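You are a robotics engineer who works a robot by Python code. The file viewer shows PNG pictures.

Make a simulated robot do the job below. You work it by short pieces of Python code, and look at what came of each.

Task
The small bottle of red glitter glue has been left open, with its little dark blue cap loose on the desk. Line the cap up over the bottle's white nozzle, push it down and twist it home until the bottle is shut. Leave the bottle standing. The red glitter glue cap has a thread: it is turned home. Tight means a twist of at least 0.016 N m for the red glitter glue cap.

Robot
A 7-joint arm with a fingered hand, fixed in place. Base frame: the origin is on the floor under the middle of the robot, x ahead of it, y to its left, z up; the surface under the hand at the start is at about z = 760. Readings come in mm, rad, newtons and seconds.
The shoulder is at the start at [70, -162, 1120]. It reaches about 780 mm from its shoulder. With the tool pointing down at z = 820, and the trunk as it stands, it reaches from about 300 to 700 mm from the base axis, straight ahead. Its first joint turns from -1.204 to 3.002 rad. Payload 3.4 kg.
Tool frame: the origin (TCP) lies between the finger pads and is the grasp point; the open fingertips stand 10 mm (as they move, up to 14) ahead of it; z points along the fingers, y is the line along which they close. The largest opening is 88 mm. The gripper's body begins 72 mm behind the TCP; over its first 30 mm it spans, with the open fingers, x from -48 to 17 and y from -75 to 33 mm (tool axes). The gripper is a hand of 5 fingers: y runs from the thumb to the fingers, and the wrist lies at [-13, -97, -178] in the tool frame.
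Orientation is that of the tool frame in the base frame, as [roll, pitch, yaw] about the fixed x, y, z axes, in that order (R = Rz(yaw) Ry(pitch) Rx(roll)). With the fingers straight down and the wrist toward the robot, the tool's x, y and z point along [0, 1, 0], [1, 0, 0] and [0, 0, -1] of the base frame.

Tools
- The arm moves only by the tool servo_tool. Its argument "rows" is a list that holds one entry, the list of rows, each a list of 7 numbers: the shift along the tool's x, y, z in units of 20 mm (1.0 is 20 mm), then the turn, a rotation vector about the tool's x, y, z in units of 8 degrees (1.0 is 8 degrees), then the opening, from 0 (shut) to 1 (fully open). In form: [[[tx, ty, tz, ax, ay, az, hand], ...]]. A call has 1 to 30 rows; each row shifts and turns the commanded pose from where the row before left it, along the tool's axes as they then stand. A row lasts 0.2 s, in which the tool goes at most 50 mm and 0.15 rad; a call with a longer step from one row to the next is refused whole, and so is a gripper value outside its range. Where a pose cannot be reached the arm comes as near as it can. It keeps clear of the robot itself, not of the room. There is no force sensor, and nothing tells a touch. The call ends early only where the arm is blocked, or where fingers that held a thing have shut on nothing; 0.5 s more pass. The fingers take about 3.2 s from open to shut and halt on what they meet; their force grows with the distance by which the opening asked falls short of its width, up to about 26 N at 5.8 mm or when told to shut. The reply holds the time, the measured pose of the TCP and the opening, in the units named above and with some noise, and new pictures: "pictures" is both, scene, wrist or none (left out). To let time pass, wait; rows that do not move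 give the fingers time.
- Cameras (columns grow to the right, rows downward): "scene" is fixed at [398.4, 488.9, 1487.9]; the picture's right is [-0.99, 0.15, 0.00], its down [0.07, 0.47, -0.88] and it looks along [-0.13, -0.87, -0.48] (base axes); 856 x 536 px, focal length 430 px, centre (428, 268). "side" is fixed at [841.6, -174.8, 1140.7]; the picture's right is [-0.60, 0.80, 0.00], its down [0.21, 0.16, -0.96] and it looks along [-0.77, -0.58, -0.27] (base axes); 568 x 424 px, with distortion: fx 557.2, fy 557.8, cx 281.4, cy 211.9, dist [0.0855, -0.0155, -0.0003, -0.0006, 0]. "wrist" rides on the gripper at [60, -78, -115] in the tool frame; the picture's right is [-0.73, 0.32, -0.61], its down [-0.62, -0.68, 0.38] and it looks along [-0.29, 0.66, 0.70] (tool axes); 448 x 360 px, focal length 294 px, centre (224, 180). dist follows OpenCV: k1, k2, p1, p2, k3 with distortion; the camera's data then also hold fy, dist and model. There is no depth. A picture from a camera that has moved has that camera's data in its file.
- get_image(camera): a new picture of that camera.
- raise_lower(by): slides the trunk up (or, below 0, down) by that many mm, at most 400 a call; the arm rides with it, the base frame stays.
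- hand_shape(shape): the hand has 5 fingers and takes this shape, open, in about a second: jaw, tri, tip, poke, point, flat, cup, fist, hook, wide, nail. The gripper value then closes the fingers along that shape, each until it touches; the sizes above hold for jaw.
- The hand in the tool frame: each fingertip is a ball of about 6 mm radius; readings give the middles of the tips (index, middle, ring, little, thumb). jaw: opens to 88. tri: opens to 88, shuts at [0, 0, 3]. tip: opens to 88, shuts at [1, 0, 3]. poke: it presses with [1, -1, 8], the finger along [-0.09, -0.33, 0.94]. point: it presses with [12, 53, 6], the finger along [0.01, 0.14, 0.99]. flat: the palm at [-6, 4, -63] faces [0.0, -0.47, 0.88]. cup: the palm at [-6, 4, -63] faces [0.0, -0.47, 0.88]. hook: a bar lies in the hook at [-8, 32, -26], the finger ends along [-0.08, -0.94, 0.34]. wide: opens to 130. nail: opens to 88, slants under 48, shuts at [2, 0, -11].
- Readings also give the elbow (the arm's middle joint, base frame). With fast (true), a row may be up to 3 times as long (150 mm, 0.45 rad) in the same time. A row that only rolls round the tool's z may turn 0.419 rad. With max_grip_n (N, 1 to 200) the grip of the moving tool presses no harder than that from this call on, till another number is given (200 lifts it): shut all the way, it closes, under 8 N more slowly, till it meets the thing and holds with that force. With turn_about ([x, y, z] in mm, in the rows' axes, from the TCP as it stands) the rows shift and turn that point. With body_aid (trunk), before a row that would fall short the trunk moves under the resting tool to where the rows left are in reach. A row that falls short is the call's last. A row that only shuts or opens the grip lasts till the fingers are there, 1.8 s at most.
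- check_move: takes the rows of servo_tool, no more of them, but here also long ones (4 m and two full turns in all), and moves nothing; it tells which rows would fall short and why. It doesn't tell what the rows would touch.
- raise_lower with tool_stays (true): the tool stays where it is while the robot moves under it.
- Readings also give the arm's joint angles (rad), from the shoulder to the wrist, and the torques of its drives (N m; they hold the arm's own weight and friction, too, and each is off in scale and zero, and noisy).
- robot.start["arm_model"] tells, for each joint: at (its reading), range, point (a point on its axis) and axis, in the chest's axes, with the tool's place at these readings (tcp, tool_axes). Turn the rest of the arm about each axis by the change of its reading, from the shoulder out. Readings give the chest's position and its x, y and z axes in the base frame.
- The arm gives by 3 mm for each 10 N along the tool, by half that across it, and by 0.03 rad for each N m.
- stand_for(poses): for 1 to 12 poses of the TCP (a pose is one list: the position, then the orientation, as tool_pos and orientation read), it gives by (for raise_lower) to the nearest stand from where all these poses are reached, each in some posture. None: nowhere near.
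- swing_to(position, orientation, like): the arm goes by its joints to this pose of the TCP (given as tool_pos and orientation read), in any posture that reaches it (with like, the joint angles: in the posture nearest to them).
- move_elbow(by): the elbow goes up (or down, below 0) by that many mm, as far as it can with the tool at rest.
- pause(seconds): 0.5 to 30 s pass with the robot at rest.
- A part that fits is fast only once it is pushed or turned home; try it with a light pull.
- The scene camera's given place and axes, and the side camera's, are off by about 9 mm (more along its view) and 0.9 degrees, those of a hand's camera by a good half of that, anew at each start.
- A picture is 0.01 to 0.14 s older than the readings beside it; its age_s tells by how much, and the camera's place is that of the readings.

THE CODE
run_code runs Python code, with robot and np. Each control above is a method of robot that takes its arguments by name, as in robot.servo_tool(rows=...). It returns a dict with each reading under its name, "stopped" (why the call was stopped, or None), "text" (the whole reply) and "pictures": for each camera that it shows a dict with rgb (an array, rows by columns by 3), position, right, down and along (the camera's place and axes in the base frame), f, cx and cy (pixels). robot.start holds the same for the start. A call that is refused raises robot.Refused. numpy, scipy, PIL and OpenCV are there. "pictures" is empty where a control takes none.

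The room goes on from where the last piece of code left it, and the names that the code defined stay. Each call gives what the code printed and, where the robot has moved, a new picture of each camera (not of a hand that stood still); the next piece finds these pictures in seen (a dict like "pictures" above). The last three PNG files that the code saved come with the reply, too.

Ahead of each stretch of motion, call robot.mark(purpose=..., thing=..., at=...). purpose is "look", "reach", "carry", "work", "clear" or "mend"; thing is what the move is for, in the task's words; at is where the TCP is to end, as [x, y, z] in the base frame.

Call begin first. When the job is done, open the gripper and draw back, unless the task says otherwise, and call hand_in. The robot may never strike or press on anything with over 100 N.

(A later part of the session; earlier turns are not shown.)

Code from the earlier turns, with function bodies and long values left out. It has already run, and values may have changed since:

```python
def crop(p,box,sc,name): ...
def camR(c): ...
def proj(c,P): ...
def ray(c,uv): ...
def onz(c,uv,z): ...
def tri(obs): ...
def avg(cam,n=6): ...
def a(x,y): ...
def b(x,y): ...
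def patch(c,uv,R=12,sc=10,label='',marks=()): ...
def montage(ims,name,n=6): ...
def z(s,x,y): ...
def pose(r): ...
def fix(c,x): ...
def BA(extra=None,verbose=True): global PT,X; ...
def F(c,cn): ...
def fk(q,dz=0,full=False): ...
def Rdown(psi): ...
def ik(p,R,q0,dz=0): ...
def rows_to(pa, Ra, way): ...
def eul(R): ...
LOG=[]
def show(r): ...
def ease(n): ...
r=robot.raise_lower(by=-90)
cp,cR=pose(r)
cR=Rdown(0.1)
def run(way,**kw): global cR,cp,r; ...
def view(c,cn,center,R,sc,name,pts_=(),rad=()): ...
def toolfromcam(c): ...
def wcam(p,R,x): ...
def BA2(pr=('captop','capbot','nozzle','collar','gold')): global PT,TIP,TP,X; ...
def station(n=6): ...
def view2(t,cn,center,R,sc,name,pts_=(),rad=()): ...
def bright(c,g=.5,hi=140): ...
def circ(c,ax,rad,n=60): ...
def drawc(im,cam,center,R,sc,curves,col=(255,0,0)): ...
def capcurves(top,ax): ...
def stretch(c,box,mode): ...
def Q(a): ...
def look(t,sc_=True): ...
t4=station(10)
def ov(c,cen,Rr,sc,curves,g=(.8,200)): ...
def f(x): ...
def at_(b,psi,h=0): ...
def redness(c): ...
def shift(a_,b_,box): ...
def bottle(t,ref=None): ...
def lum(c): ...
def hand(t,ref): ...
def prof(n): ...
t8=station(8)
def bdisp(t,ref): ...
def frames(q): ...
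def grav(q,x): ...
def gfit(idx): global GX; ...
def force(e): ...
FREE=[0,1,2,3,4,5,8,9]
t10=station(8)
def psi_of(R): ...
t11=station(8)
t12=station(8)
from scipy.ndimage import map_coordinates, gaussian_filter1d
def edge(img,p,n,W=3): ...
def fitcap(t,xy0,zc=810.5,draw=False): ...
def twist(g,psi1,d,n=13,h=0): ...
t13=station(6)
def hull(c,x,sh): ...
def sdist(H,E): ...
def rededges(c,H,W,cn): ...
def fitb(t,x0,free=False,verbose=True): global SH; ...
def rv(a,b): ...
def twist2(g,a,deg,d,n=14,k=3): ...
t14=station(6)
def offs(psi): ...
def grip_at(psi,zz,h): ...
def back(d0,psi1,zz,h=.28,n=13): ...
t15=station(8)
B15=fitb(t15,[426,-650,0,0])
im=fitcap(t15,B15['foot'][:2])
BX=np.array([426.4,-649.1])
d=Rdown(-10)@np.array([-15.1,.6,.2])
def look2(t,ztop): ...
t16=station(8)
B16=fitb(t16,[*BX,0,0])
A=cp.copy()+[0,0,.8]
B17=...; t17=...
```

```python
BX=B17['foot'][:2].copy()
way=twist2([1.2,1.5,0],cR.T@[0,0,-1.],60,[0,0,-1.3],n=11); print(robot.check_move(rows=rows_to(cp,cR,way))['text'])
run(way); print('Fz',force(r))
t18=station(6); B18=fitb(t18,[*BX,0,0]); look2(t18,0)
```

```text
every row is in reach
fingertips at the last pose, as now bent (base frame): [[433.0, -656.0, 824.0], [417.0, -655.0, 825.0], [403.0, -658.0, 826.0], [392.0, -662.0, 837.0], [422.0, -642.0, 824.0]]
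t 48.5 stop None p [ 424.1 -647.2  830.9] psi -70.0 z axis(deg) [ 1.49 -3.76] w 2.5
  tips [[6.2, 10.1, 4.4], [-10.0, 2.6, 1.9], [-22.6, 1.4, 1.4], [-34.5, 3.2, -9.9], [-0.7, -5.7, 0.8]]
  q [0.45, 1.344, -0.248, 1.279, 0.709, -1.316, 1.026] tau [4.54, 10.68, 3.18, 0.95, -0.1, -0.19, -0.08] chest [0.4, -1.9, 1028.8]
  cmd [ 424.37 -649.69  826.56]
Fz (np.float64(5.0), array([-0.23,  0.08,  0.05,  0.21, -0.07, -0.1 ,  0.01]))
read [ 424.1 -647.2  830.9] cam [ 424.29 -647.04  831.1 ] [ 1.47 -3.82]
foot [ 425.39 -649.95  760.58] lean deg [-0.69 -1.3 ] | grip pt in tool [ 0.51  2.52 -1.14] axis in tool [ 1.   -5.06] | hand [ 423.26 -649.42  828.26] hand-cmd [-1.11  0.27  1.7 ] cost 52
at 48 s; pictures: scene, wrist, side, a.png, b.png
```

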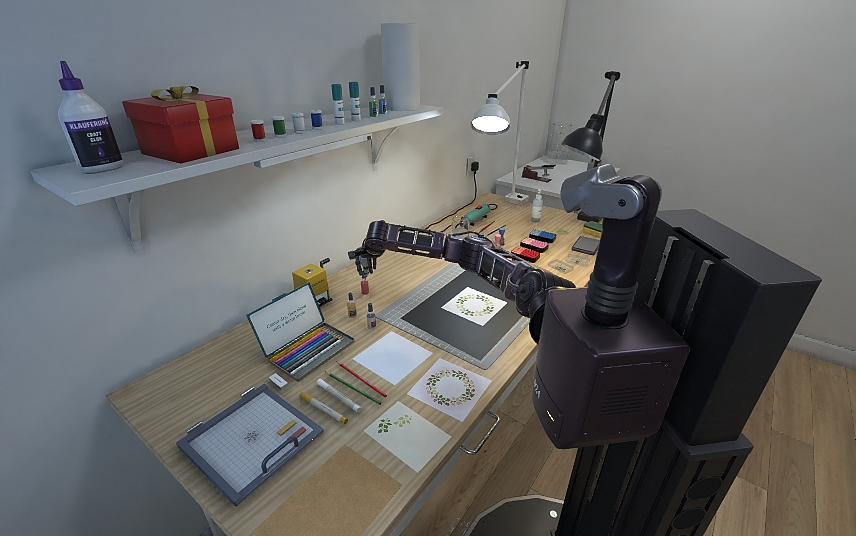

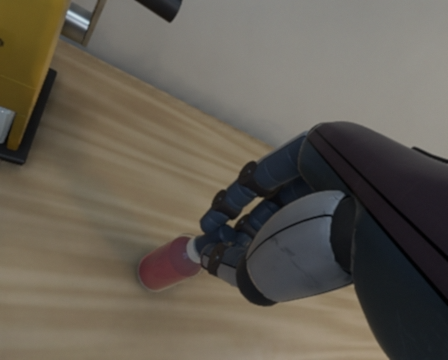

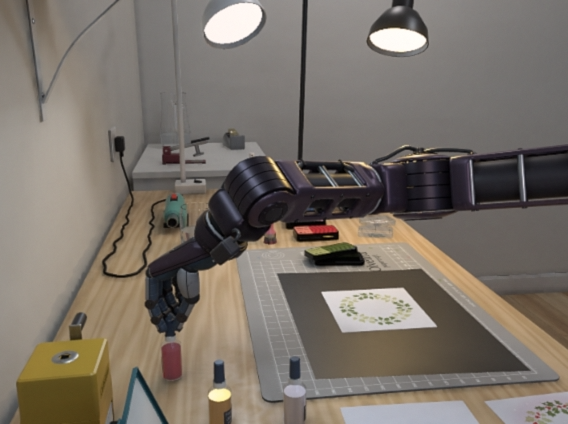

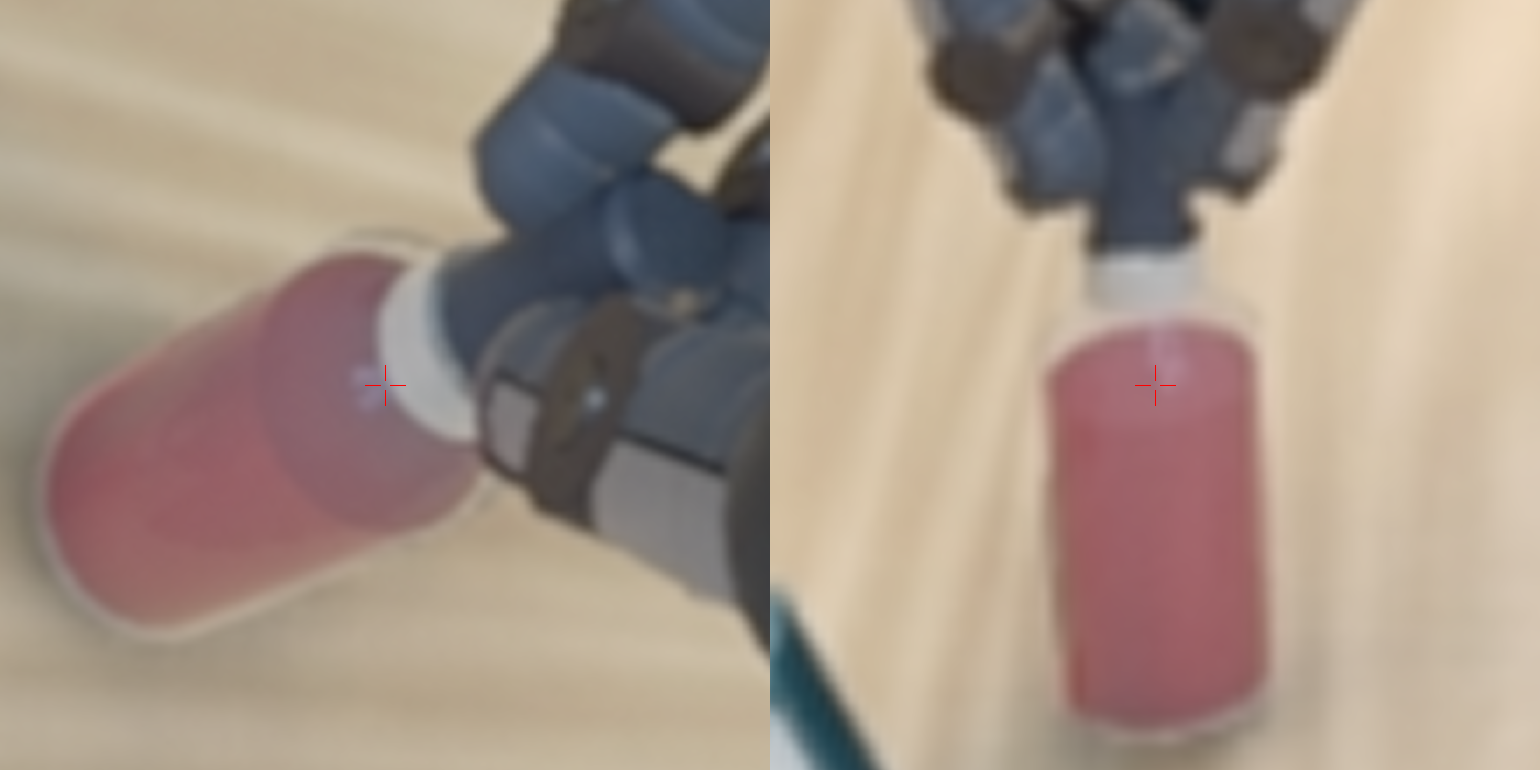

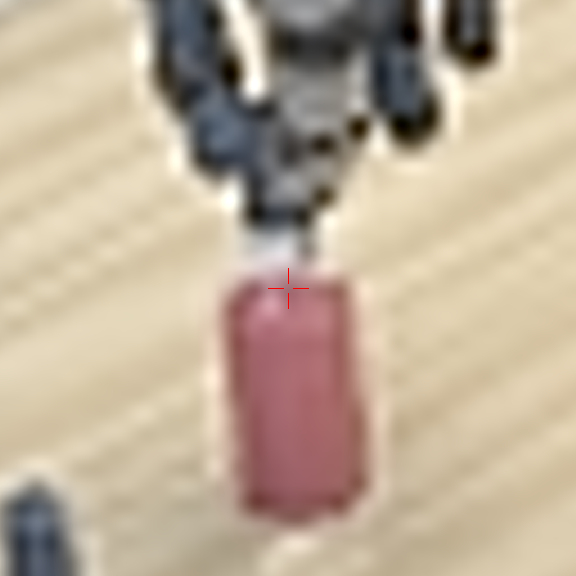

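```python
def redim(c,lo=.05,hi=.27): g=redness(c); return dict(rgbf=np.repeat((255*np.clip((g-lo)/(hi-lo),0,1))[...,None],3,2))
def con(c): return dict(rgbf=np.clip((c['rgbf']-[60,30,30])*2.6,0,255))
TT=[(t4,[437.4,-634.3]),(t12,[434.6,-634.4]),(t14,[427,-635]),(t16,[426.5,-649]),(t17,BX),(t18,BX)]
montage([patch(f_(t['C']['side']),proj(t['C']['side'],np.r_[b_,782])[0],R=22,sc=6) for f_ in(con,redim) for t,b_ in TT],'a.png',6)
def collarw(t,B):
    c=t['C']['wrist']; p,R=t['T']; ax=np.r_[B['lean'],1]; ft=B['foot']-(B['p']-p); out=[]
    a0=np.arctan2(*(c['position']-ft)[[1,0]]); hs=np.arange(44,64,.1)
    for da in(-30,-15,0):
        A=a0+np.radians(da); uv=proj(c,ft+np.outer(hs,ax)+6.9*np.array([np.cos(A),np.sin(A),0])); g=map_coordinates(c['rgbf'][...,1],[uv[:,1],uv[:,0]],order=3)
        d=np.gradient(g); i=np.argmax(d); out.append(np.interp(np.arange(-1,11,.5)+hs[i],hs,g))
    return np.mean(out,0).round()
print(np.arange(-1,11,.5))
for t,x0 in[(t8,[437.5,-633,0,0]),(t10,[435,-634,0,0]),(t11,[435,-634,0.02,-.03]),(t12,[434.6,-634,0,0]),(t13,[428,-635,.07,0]),(t14,[428,-635,-.05,-.02]),(t16,[426.5,-649,0,0]),(t17,[*BX,0,0]),(t18,[*BX,0,0])]:
    print(collarw(t,fitb(t,x0,verbose=False)).astype(int).tolist())
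```

```text
[-1.  -0.5  0.   0.5  1.   1.5  2.   2.5  3.   3.5  4.   4.5  5.   5.5
  6.   6.5  7.   7.5  8.   8.5  9.   9.5 10.  10.5]
[65, 77, 93, 110, 121, 125, 126, 126, 125, 125, 125, 125, 124, 121, 115, 106, 99, 95, 94, 92, 86, 74, 59, 47]
[68, 81, 97, 112, 125, 130, 132, 132, 131, 131, 130, 130, 129, 125, 119, 112, 107, 105, 104, 103, 97, 87, 71, 56]
[59, 68, 79, 91, 100, 105, 107, 108, 108, 107, 108, 108, 107, 104, 97, 89, 82, 77, 73, 67, 58, 47, 39, 34]
[68, 79, 94, 109, 120, 127, 129, 129, 129, 128, 129, 129, 128, 125, 118, 108, 100, 95, 92, 87, 78, 65, 54, 45]
[72, 84, 101, 117, 128, 132, 132, 132, 131, 131, 131, 132, 131, 130, 126, 122, 118, 117, 114, 105, 87, 66, 49, 40]
[71, 75, 83, 90, 95, 98, 100, 101, 101, 101, 101, 102, 101, 97, 88, 76, 68, 61, 51, 40, 32, 29, 28, 28]
[65, 75, 89, 103, 114, 119, 120, 121, 121, 120, 121, 121, 121, 119, 112, 103, 93, 85, 75, 64, 52, 44, 41, 40]
[67, 79, 97, 115, 127, 131, 132, 131, 130, 130, 130, 130, 129, 126, 119, 111, 104, 98, 88, 73, 55, 42, 37, 36]
[66, 75, 88, 102, 110, 113, 113, 113, 113, 113, 114, 114, 113, 108, 99, 88, 79, 67, 54, 42, 36, 34, 34, 34]
at 48 s; pictures: a.png
```

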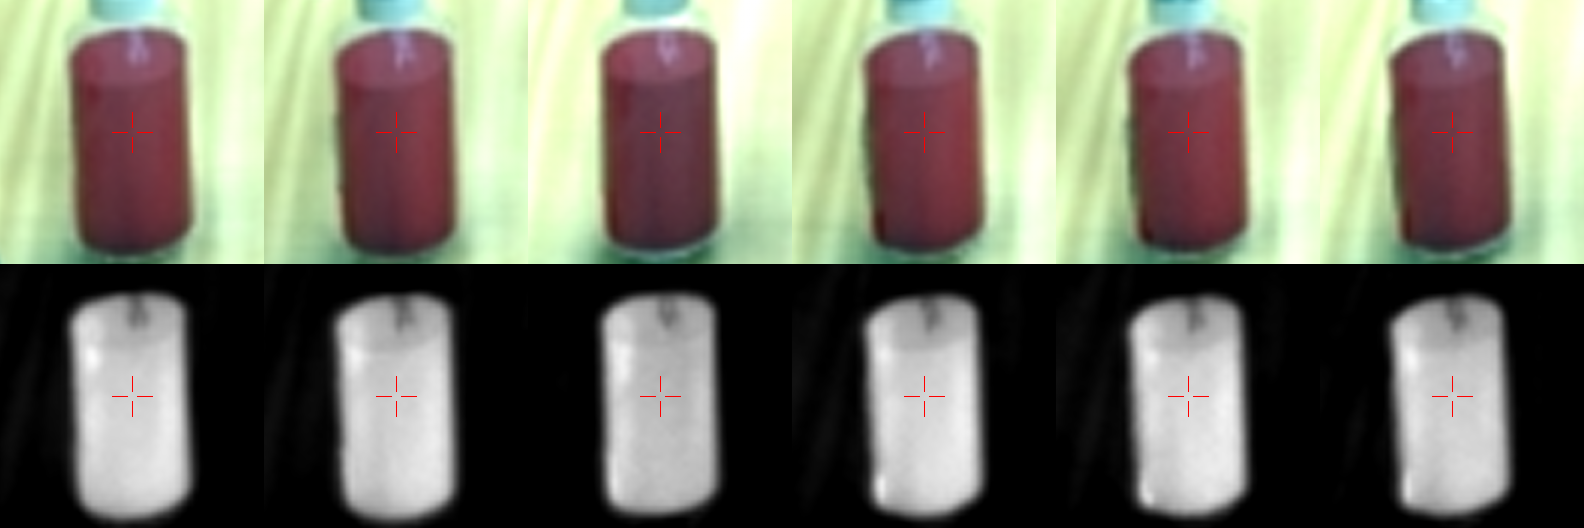

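```python
way=twist2([0,3,0],cR.T@[0,0,-1.],34,[.3,1.2,-.3],n=9)
way=[(p-[0,0,1.2*min(1,(i+1)/2)],R,h) for i,(p,R,h) in enumerate(way)]
chk=robot.check_move(rows=rows_to(cp,cR,way))['text']; print(chk)
if chk.startswith('every'):
    run(way); print('Fz',force(r))
    t19=station(8); B19=fitb(t19,[*BX,0,0]); look2(t19,0); print(collarw(t19,B19).astype(int).tolist())
    TT=TT[1:]+[(t19,B19['foot'][:2])]
    montage([patch(f_(t['C']['side']),proj(t['C']['side'],np.r_[b_,782])[0],R=22,sc=6) for f_ in(con,) for t,b_ in TT],'c.png',6)
```

```text
every row is in reach
fingertips at the last pose, as now bent (base frame): [[431.0, -658.0, 822.0], [416.0, -648.0, 824.0], [403.0, -643.0, 825.0], [392.0, -641.0, 836.0], [427.0, -641.0, 824.0]]
t 50.9 stop None p [ 426.5 -645.6  828.2] psi -103.9 z axis(deg) [-1.1  -3.95] w 1.6
  tips [[5.4, 4.0, 2.1], [-11.1, 5.1, 4.3], [-23.2, 0.7, 1.0], [-35.1, 1.5, -10.4], [-0.2, 0.7, -1.0]]
  q [1.747, 1.229, -2.002, 1.009, 1.035, -1.422, 1.689] tau [7.1, -0.9, 2.21, -0.53, 0.0, -0.37, -0.13] chest [0.0, -1.6, 1033.2]
  cmd [ 426.42 -648.39  825.06]
Fz (np.float64(5.8), array([ 0.15,  0.34, -0.47, -0.07, -0.09, -0.31, -0.04]))
read [ 426.5 -645.6  828.2] cam [ 427.12 -645.97  827.79] [-1.24 -3.95]
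foot [ 425.46 -650.42  761.54] lean deg [-4.46 -5.19] | grip pt in tool [-2.77 10.71 -1.76] axis in tool [  3.27 -10.2 ] | hand [ 425.31 -647.08  828.01] hand-cmd [-1.11  1.32  2.95] cost 131
[69, 73, 78, 84, 87, 90, 91, 89, 83, 74, 65, 58, 53, 48, 44, 40, 39, 39, 40, 40, 41, 41, 41, 40]
at 51 s; pictures: scene, wrist, side, a.png, b.png, c.png
```

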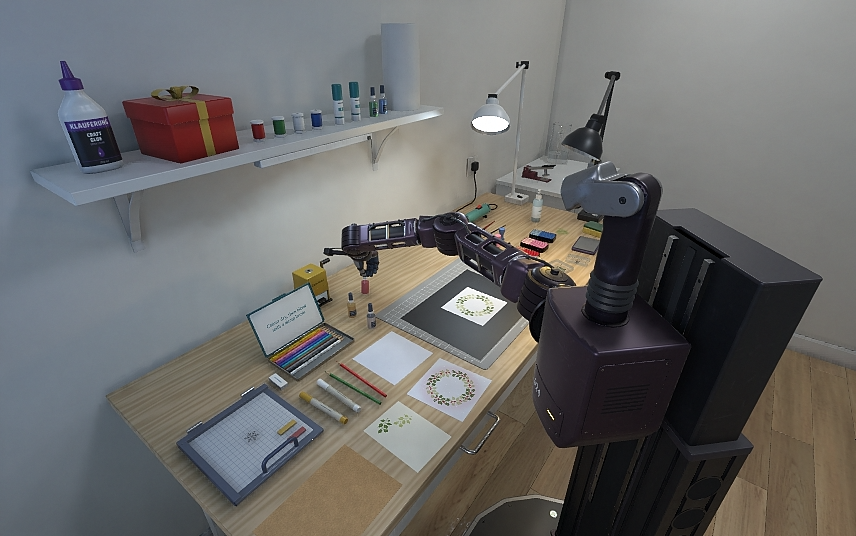

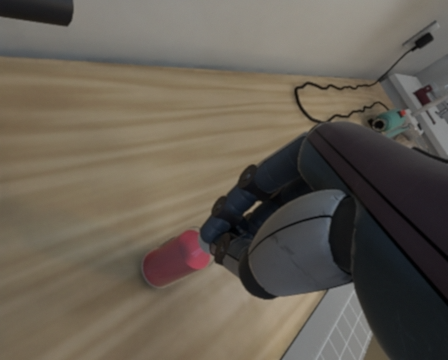

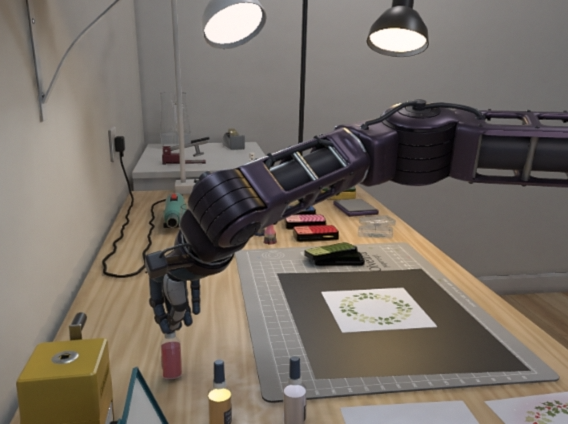

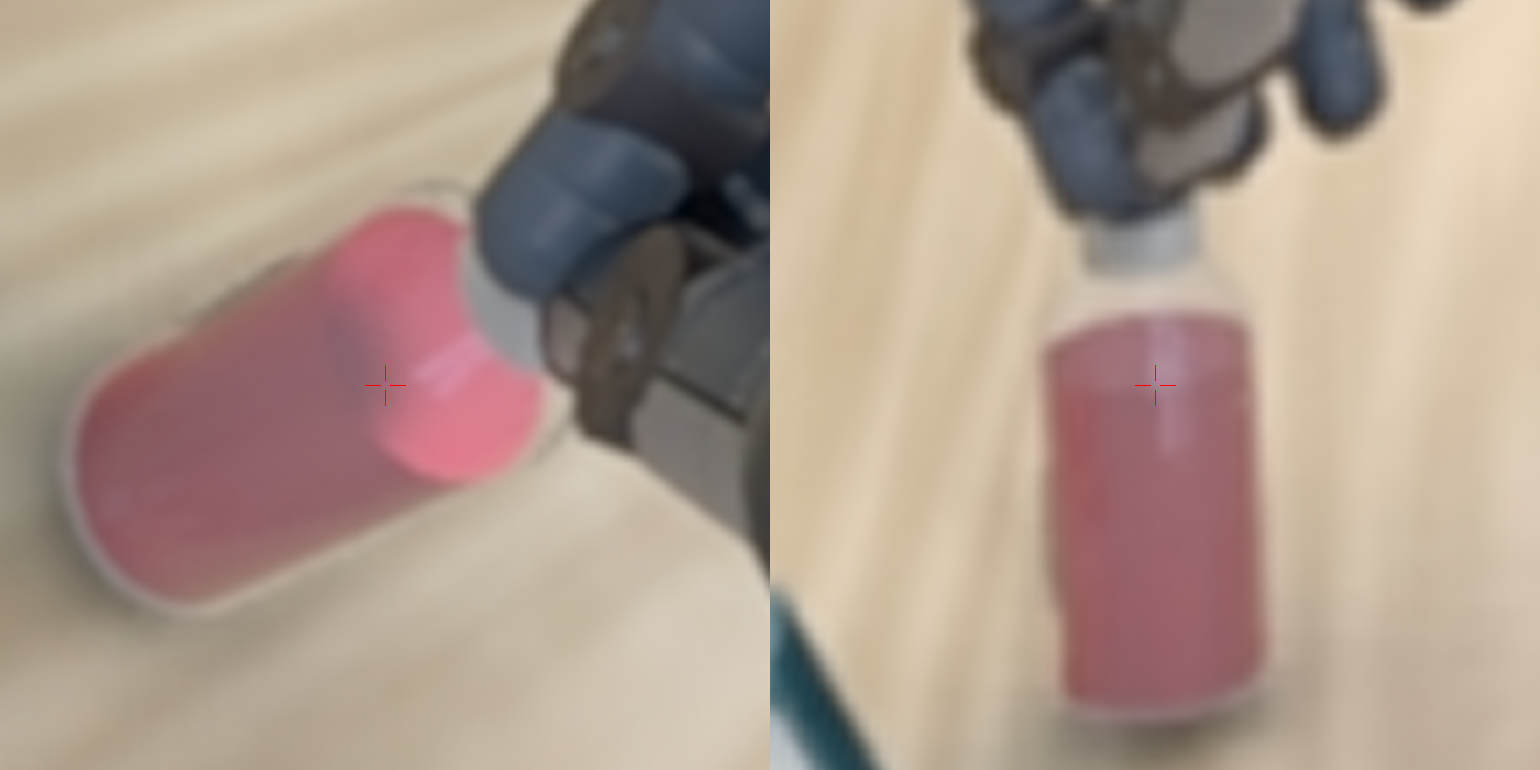

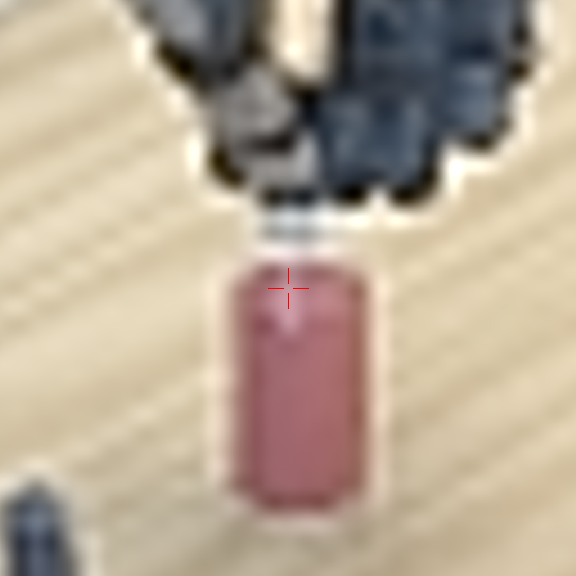

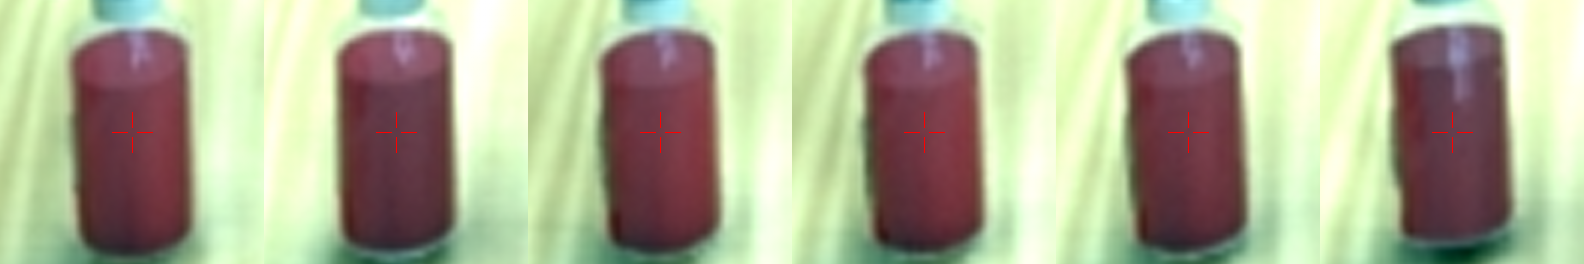

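```python
B19=fitb(t19,[425.4,-650.4,-.09,-.11]); B19=fitb(t19,[*B19['foot'][:2],*B19['lean']])
def capview(t,B):
    p,R=t['T']; ax=np.r_[B['lean'],1]; ax/=np.linalg.norm(ax); top=B['foot']+ax*77; dp=B['p']-p
    print('top in tool',R.T@(top-B['p']),'bottom',R.T@(top-20*ax-B['p']))
    for cn,Rr,sc,nm,g in[('wrist',40,10,'a.png',(.7,90)),('side',25,16,'b.png',(.7,140)),('scene',16,25,'c.png',(.7,200))]:
        c=t['C'][cn]; T_=top-dp if cn=='wrist' else top; tp=t['tips']+(0 if cn=='wrist' else dp); cen=np.round(proj(c,T_-5*ax)[0])
        im=patch(bright(c,*g),cen,R=Rr,sc=sc); im2=patch(bright(c,*g),cen,R=Rr,sc=sc,marks=[(*q,5.6*c['f']/((P-c['position'])@c['along'])) for q,P in zip(proj(c,tp),tp)],label=str(cen))
        drawc(im2,c,cen,Rr,sc,capcurves(T_,ax)); montage([im,im2],nm,2)
capview(t19,B19)
```

```text
foot [ 425.7  -650.18  761.65] lean deg [-4.9  -5.63] | grip pt in tool [-3.01 11.17 -2.15] axis in tool [  3.59 -10.73] | hand [ 425.34 -647.01  827.69] hand-cmd [-1.07  1.38  2.63] cost 109
foot [ 425.94 -649.88  761.8 ] lean deg [-5.45 -6.28] | grip pt in tool [-3.33 11.87 -2.52] axis in tool [  3.98 -11.5 ] | hand [ 425.39 -646.92  827.43] hand-cmd [-1.03  1.47  2.37] cost 78
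top in tool [-3.83 13.31 -9.63] bottom [-2.45  9.34  9.92]
at 51 s; pictures: a.png, b.png, c.png
```

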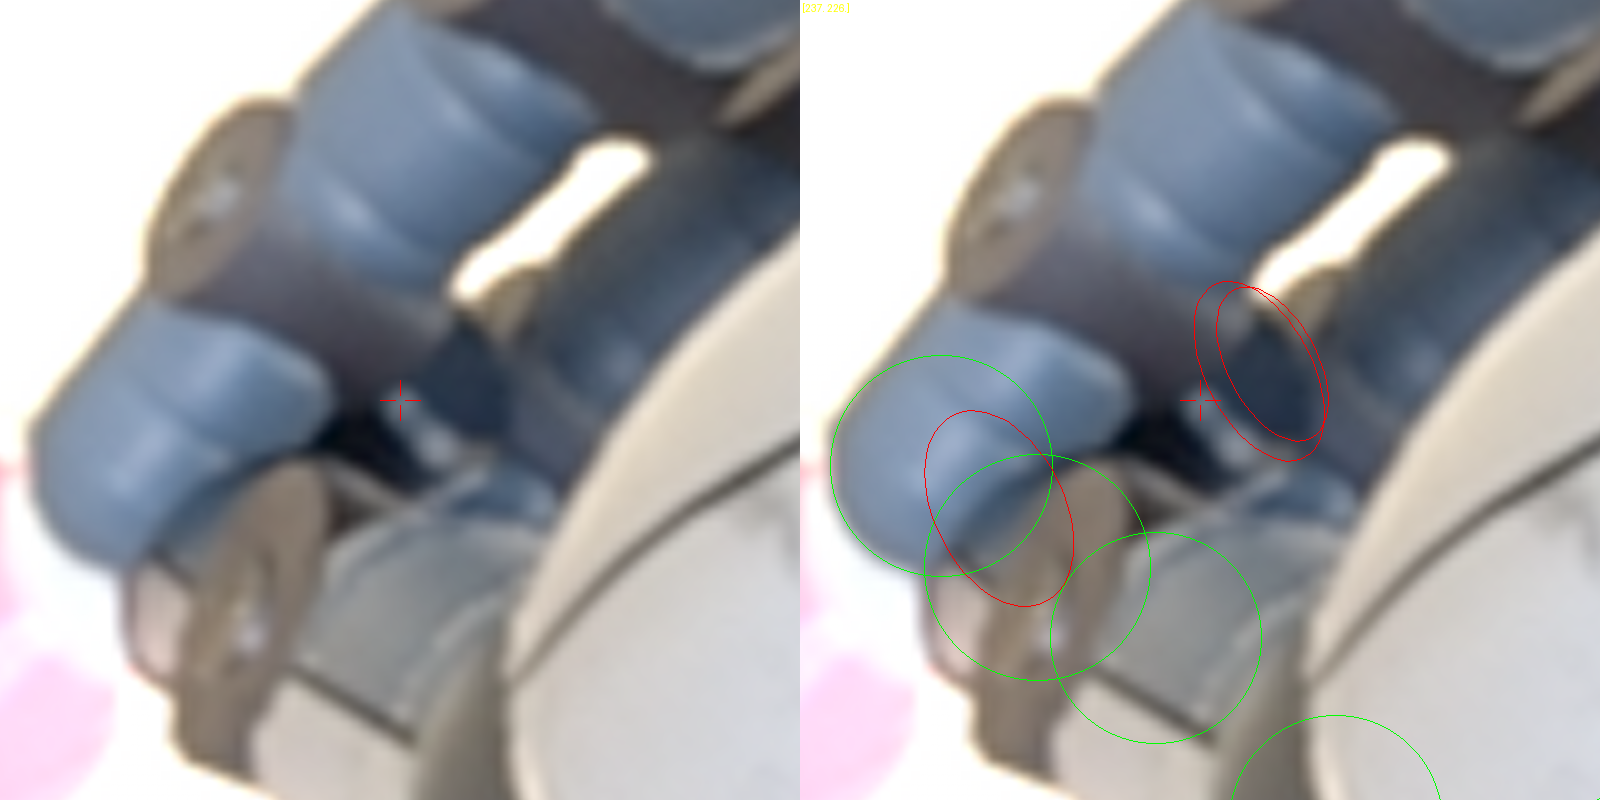

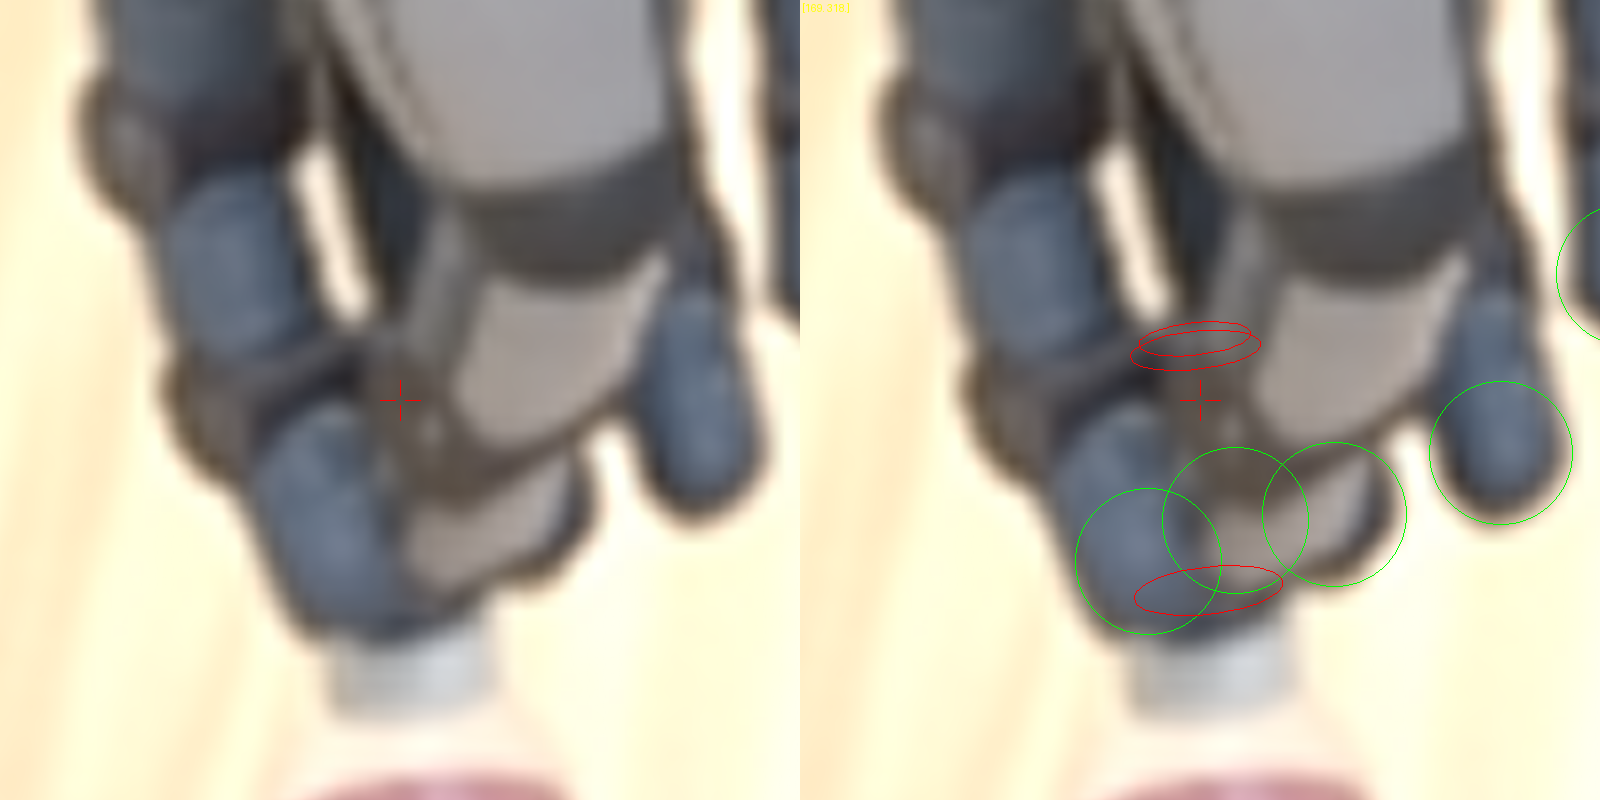

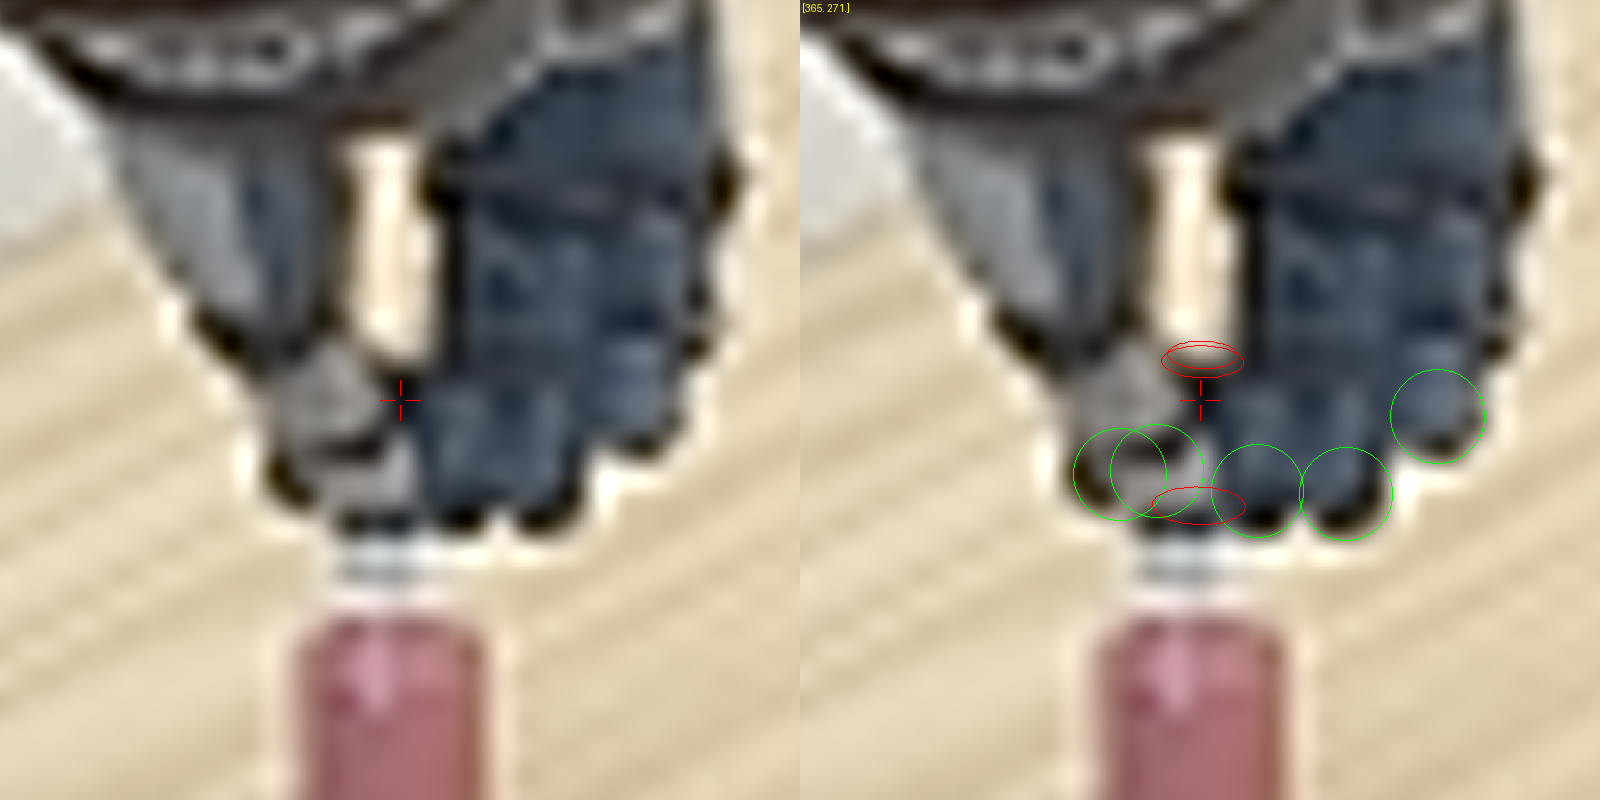

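```python
for i in range(4): B19=fitb(t19,[*B19['foot'][:2],*B19['lean']])
def bodyview(t,B,name='a.png'):
    p,R=t['T']; ax=np.r_[B['lean'],1]; ax/=np.linalg.norm(ax); ims=[]
    for cn,Rr,sc in[('wrist',60,5),('side',37.5,8),('scene',15,20)]:
        c=t['C'][cn]; f=B['foot']-((B['p']-p) if cn=='wrist' else 0); cen=np.round(proj(c,f+40*ax)[0]); Rr=int(Rr)
        im=drawc(patch(bright(c,.7,200),cen,R=Rr,sc=sc),c,cen,Rr,sc,[circ(f+1.5*ax,ax,11),circ(f+38.4*ax,ax,11),circ(f+50.2*ax,ax,6.9),circ(f+77*ax,ax,4.5)],(0,255,0)); ims.append(im.resize((600,600)))
    montage(ims,name,3)
bodyview(t19,B19); bodyview(t18,B18,'b.png')
```

```text
foot [ 425.94 -649.88  761.8 ] lean deg [-5.45 -6.28] | grip pt in tool [-3.33 11.86 -2.52] axis in tool [  3.98 -11.49] | hand [ 425.39 -646.92  827.42] hand-cmd [-1.03  1.48  2.36] cost 79
foot [ 425.94 -649.88  761.8 ] lean deg [-5.44 -6.28] | grip pt in tool [-3.32 11.86 -2.52] axis in tool [  3.97 -11.49] | hand [ 425.39 -646.92  827.42] hand-cmd [-1.03  1.47  2.36] cost 79
foot [ 425.94 -649.89  761.8 ] lean deg [-5.44 -6.27] | grip pt in tool [-3.32 11.86 -2.52] axis in tool [  3.97 -11.48] | hand [ 425.39 -646.92  827.42] hand-cmd [-1.03  1.47  2.36] cost 79
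foot [ 425.94 -649.89  761.8 ] lean deg [-5.44 -6.27] | grip pt in tool [-3.32 11.85 -2.51] axis in tool [  3.97 -11.48] | hand [ 425.39 -646.93  827.43] hand-cmd [-1.03  1.47  2.37] cost 78
at 51 s; pictures: a.png, b.png
```

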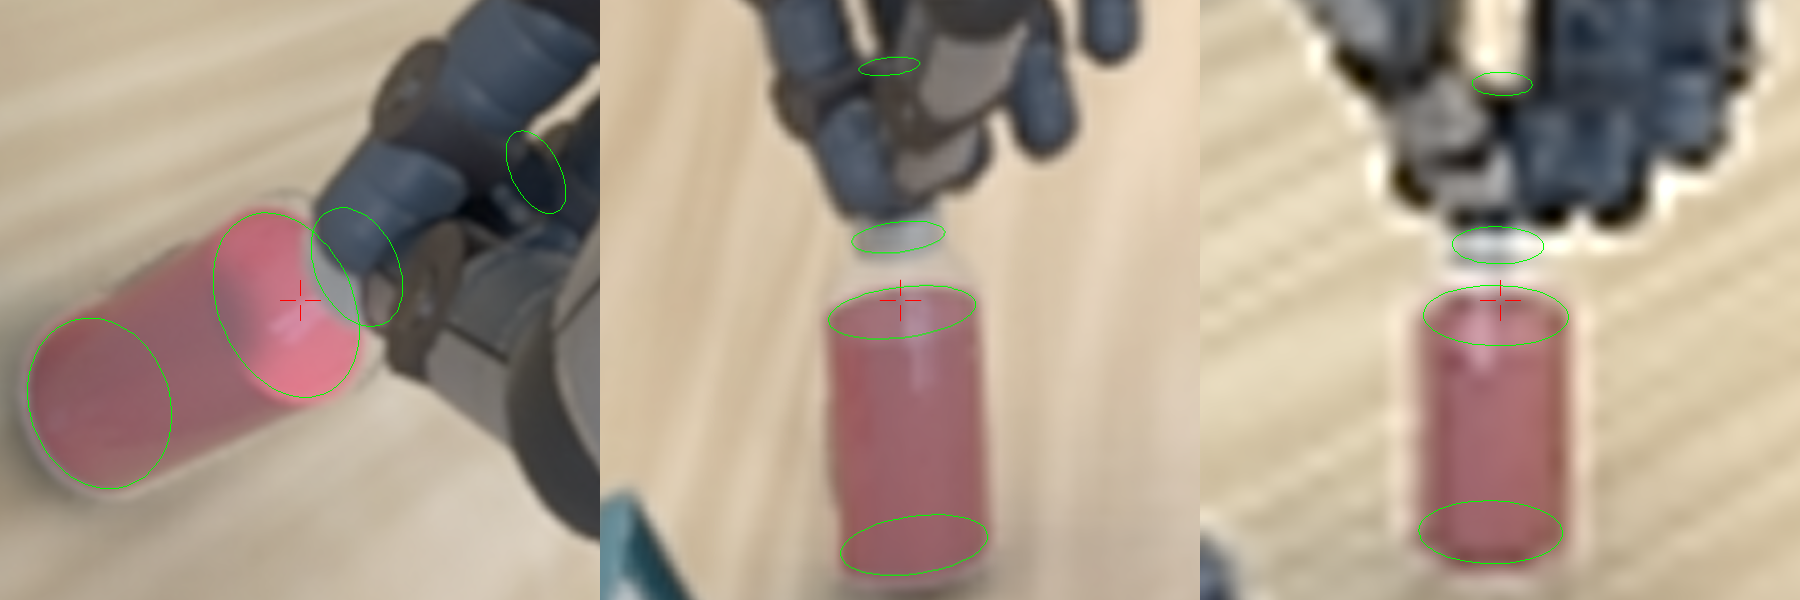

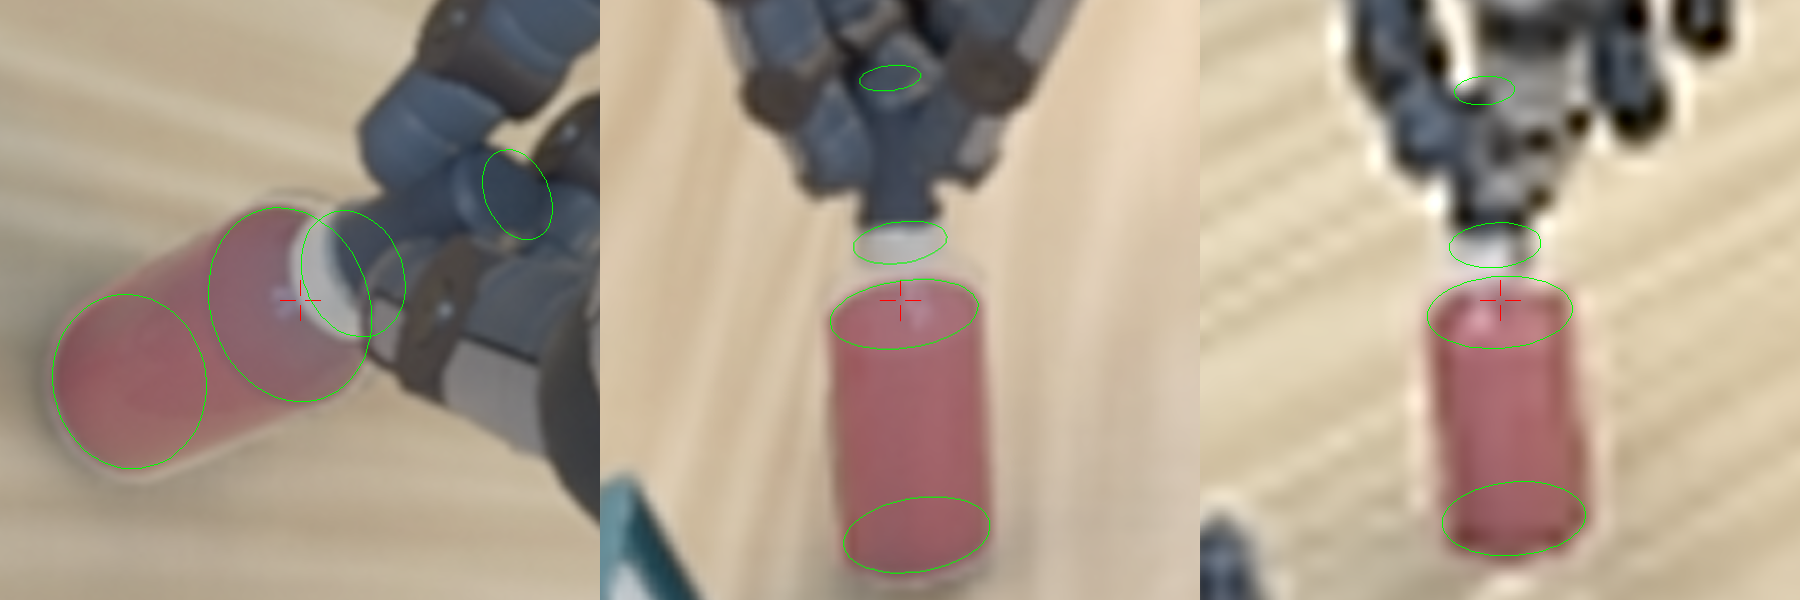

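```python
robot.mark(purpose='mend',thing='red glitter glue bottle: stand it upright after the cap slipped in the fingers',at=[433,-638,828])
A=cp.copy(); way=[(A+np.array([6.3,8.2,.3])*u,cR,0) for u in ease(6)]
chk=robot.check_move(rows=rows_to(cp,cR,way))['text']; print(chk)
if chk.startswith('every'):
    run(way); print('Fz',force(r))
    t20=station(8); B20=fitb(t20,[*BX,0,0]); B20=fitb(t20,[*B20['foot'][:2],*B20['lean']]); capview(t20,B20); bodyview(t20,B20,'c.png')
```

```text
every row is in reach
fingertips at the last pose, as now bent (base frame): [[437.0, -644.0, 824.0], [420.0, -642.0, 822.0], [410.0, -634.0, 825.0], [398.0, -632.0, 836.0], [431.0, -640.0, 827.0]]
t 52.6 stop None p [ 433.1 -639.   828.1] psi -103.9 z axis(deg) [-1.26 -3.91] w 0.9
  tips [[5.3, 4.8, 2.9], [-11.1, 5.1, 4.3], [-23.2, 0.7, 1.0], [-35.1, 1.5, -10.4], [-0.9, 2.0, -0.5]]
  q [1.789, 1.206, -2.072, 1.019, 1.066, -1.424, 1.717] tau [8.13, -2.57, 3.32, -0.73, -0.14, -0.02, -0.07] chest [-0.2, -1.9, 1032.2]
  cmd [ 432.72 -640.19  825.36]
Fz (np.float64(3.0), array([-0.05, -0.66,  0.15,  0.06,  0.07,  0.06,  0.  ]))
read [ 433.1 -639.   828.1] cam [ 433.11 -637.57  826.94] [-1.33 -3.96]
foot [ 426.99 -649.29  760.57] lean deg [-1.45 -0.44] | grip pt in tool [-3.48 12.27 -1.78] axis in tool [ 1.62 -4.9 ] | hand [ 431.5  -638.89  826.89] hand-cmd [-1.21  1.31  1.53] cost 49
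foot [ 426.95 -649.31  760.56] lean deg [-1.38 -0.41] | grip pt in tool [-3.45 12.27 -1.68] axis in tool [ 1.56 -4.86] | hand [ 431.52 -638.87  826.97] hand-cmd [-1.2   1.32  1.61] cost 40
top in tool [-3.66 12.94 -9.63] bottom [-3.12 11.25 10.29]
at 53 s; pictures: scene, wrist, side, a.png, b.png, c.png
```

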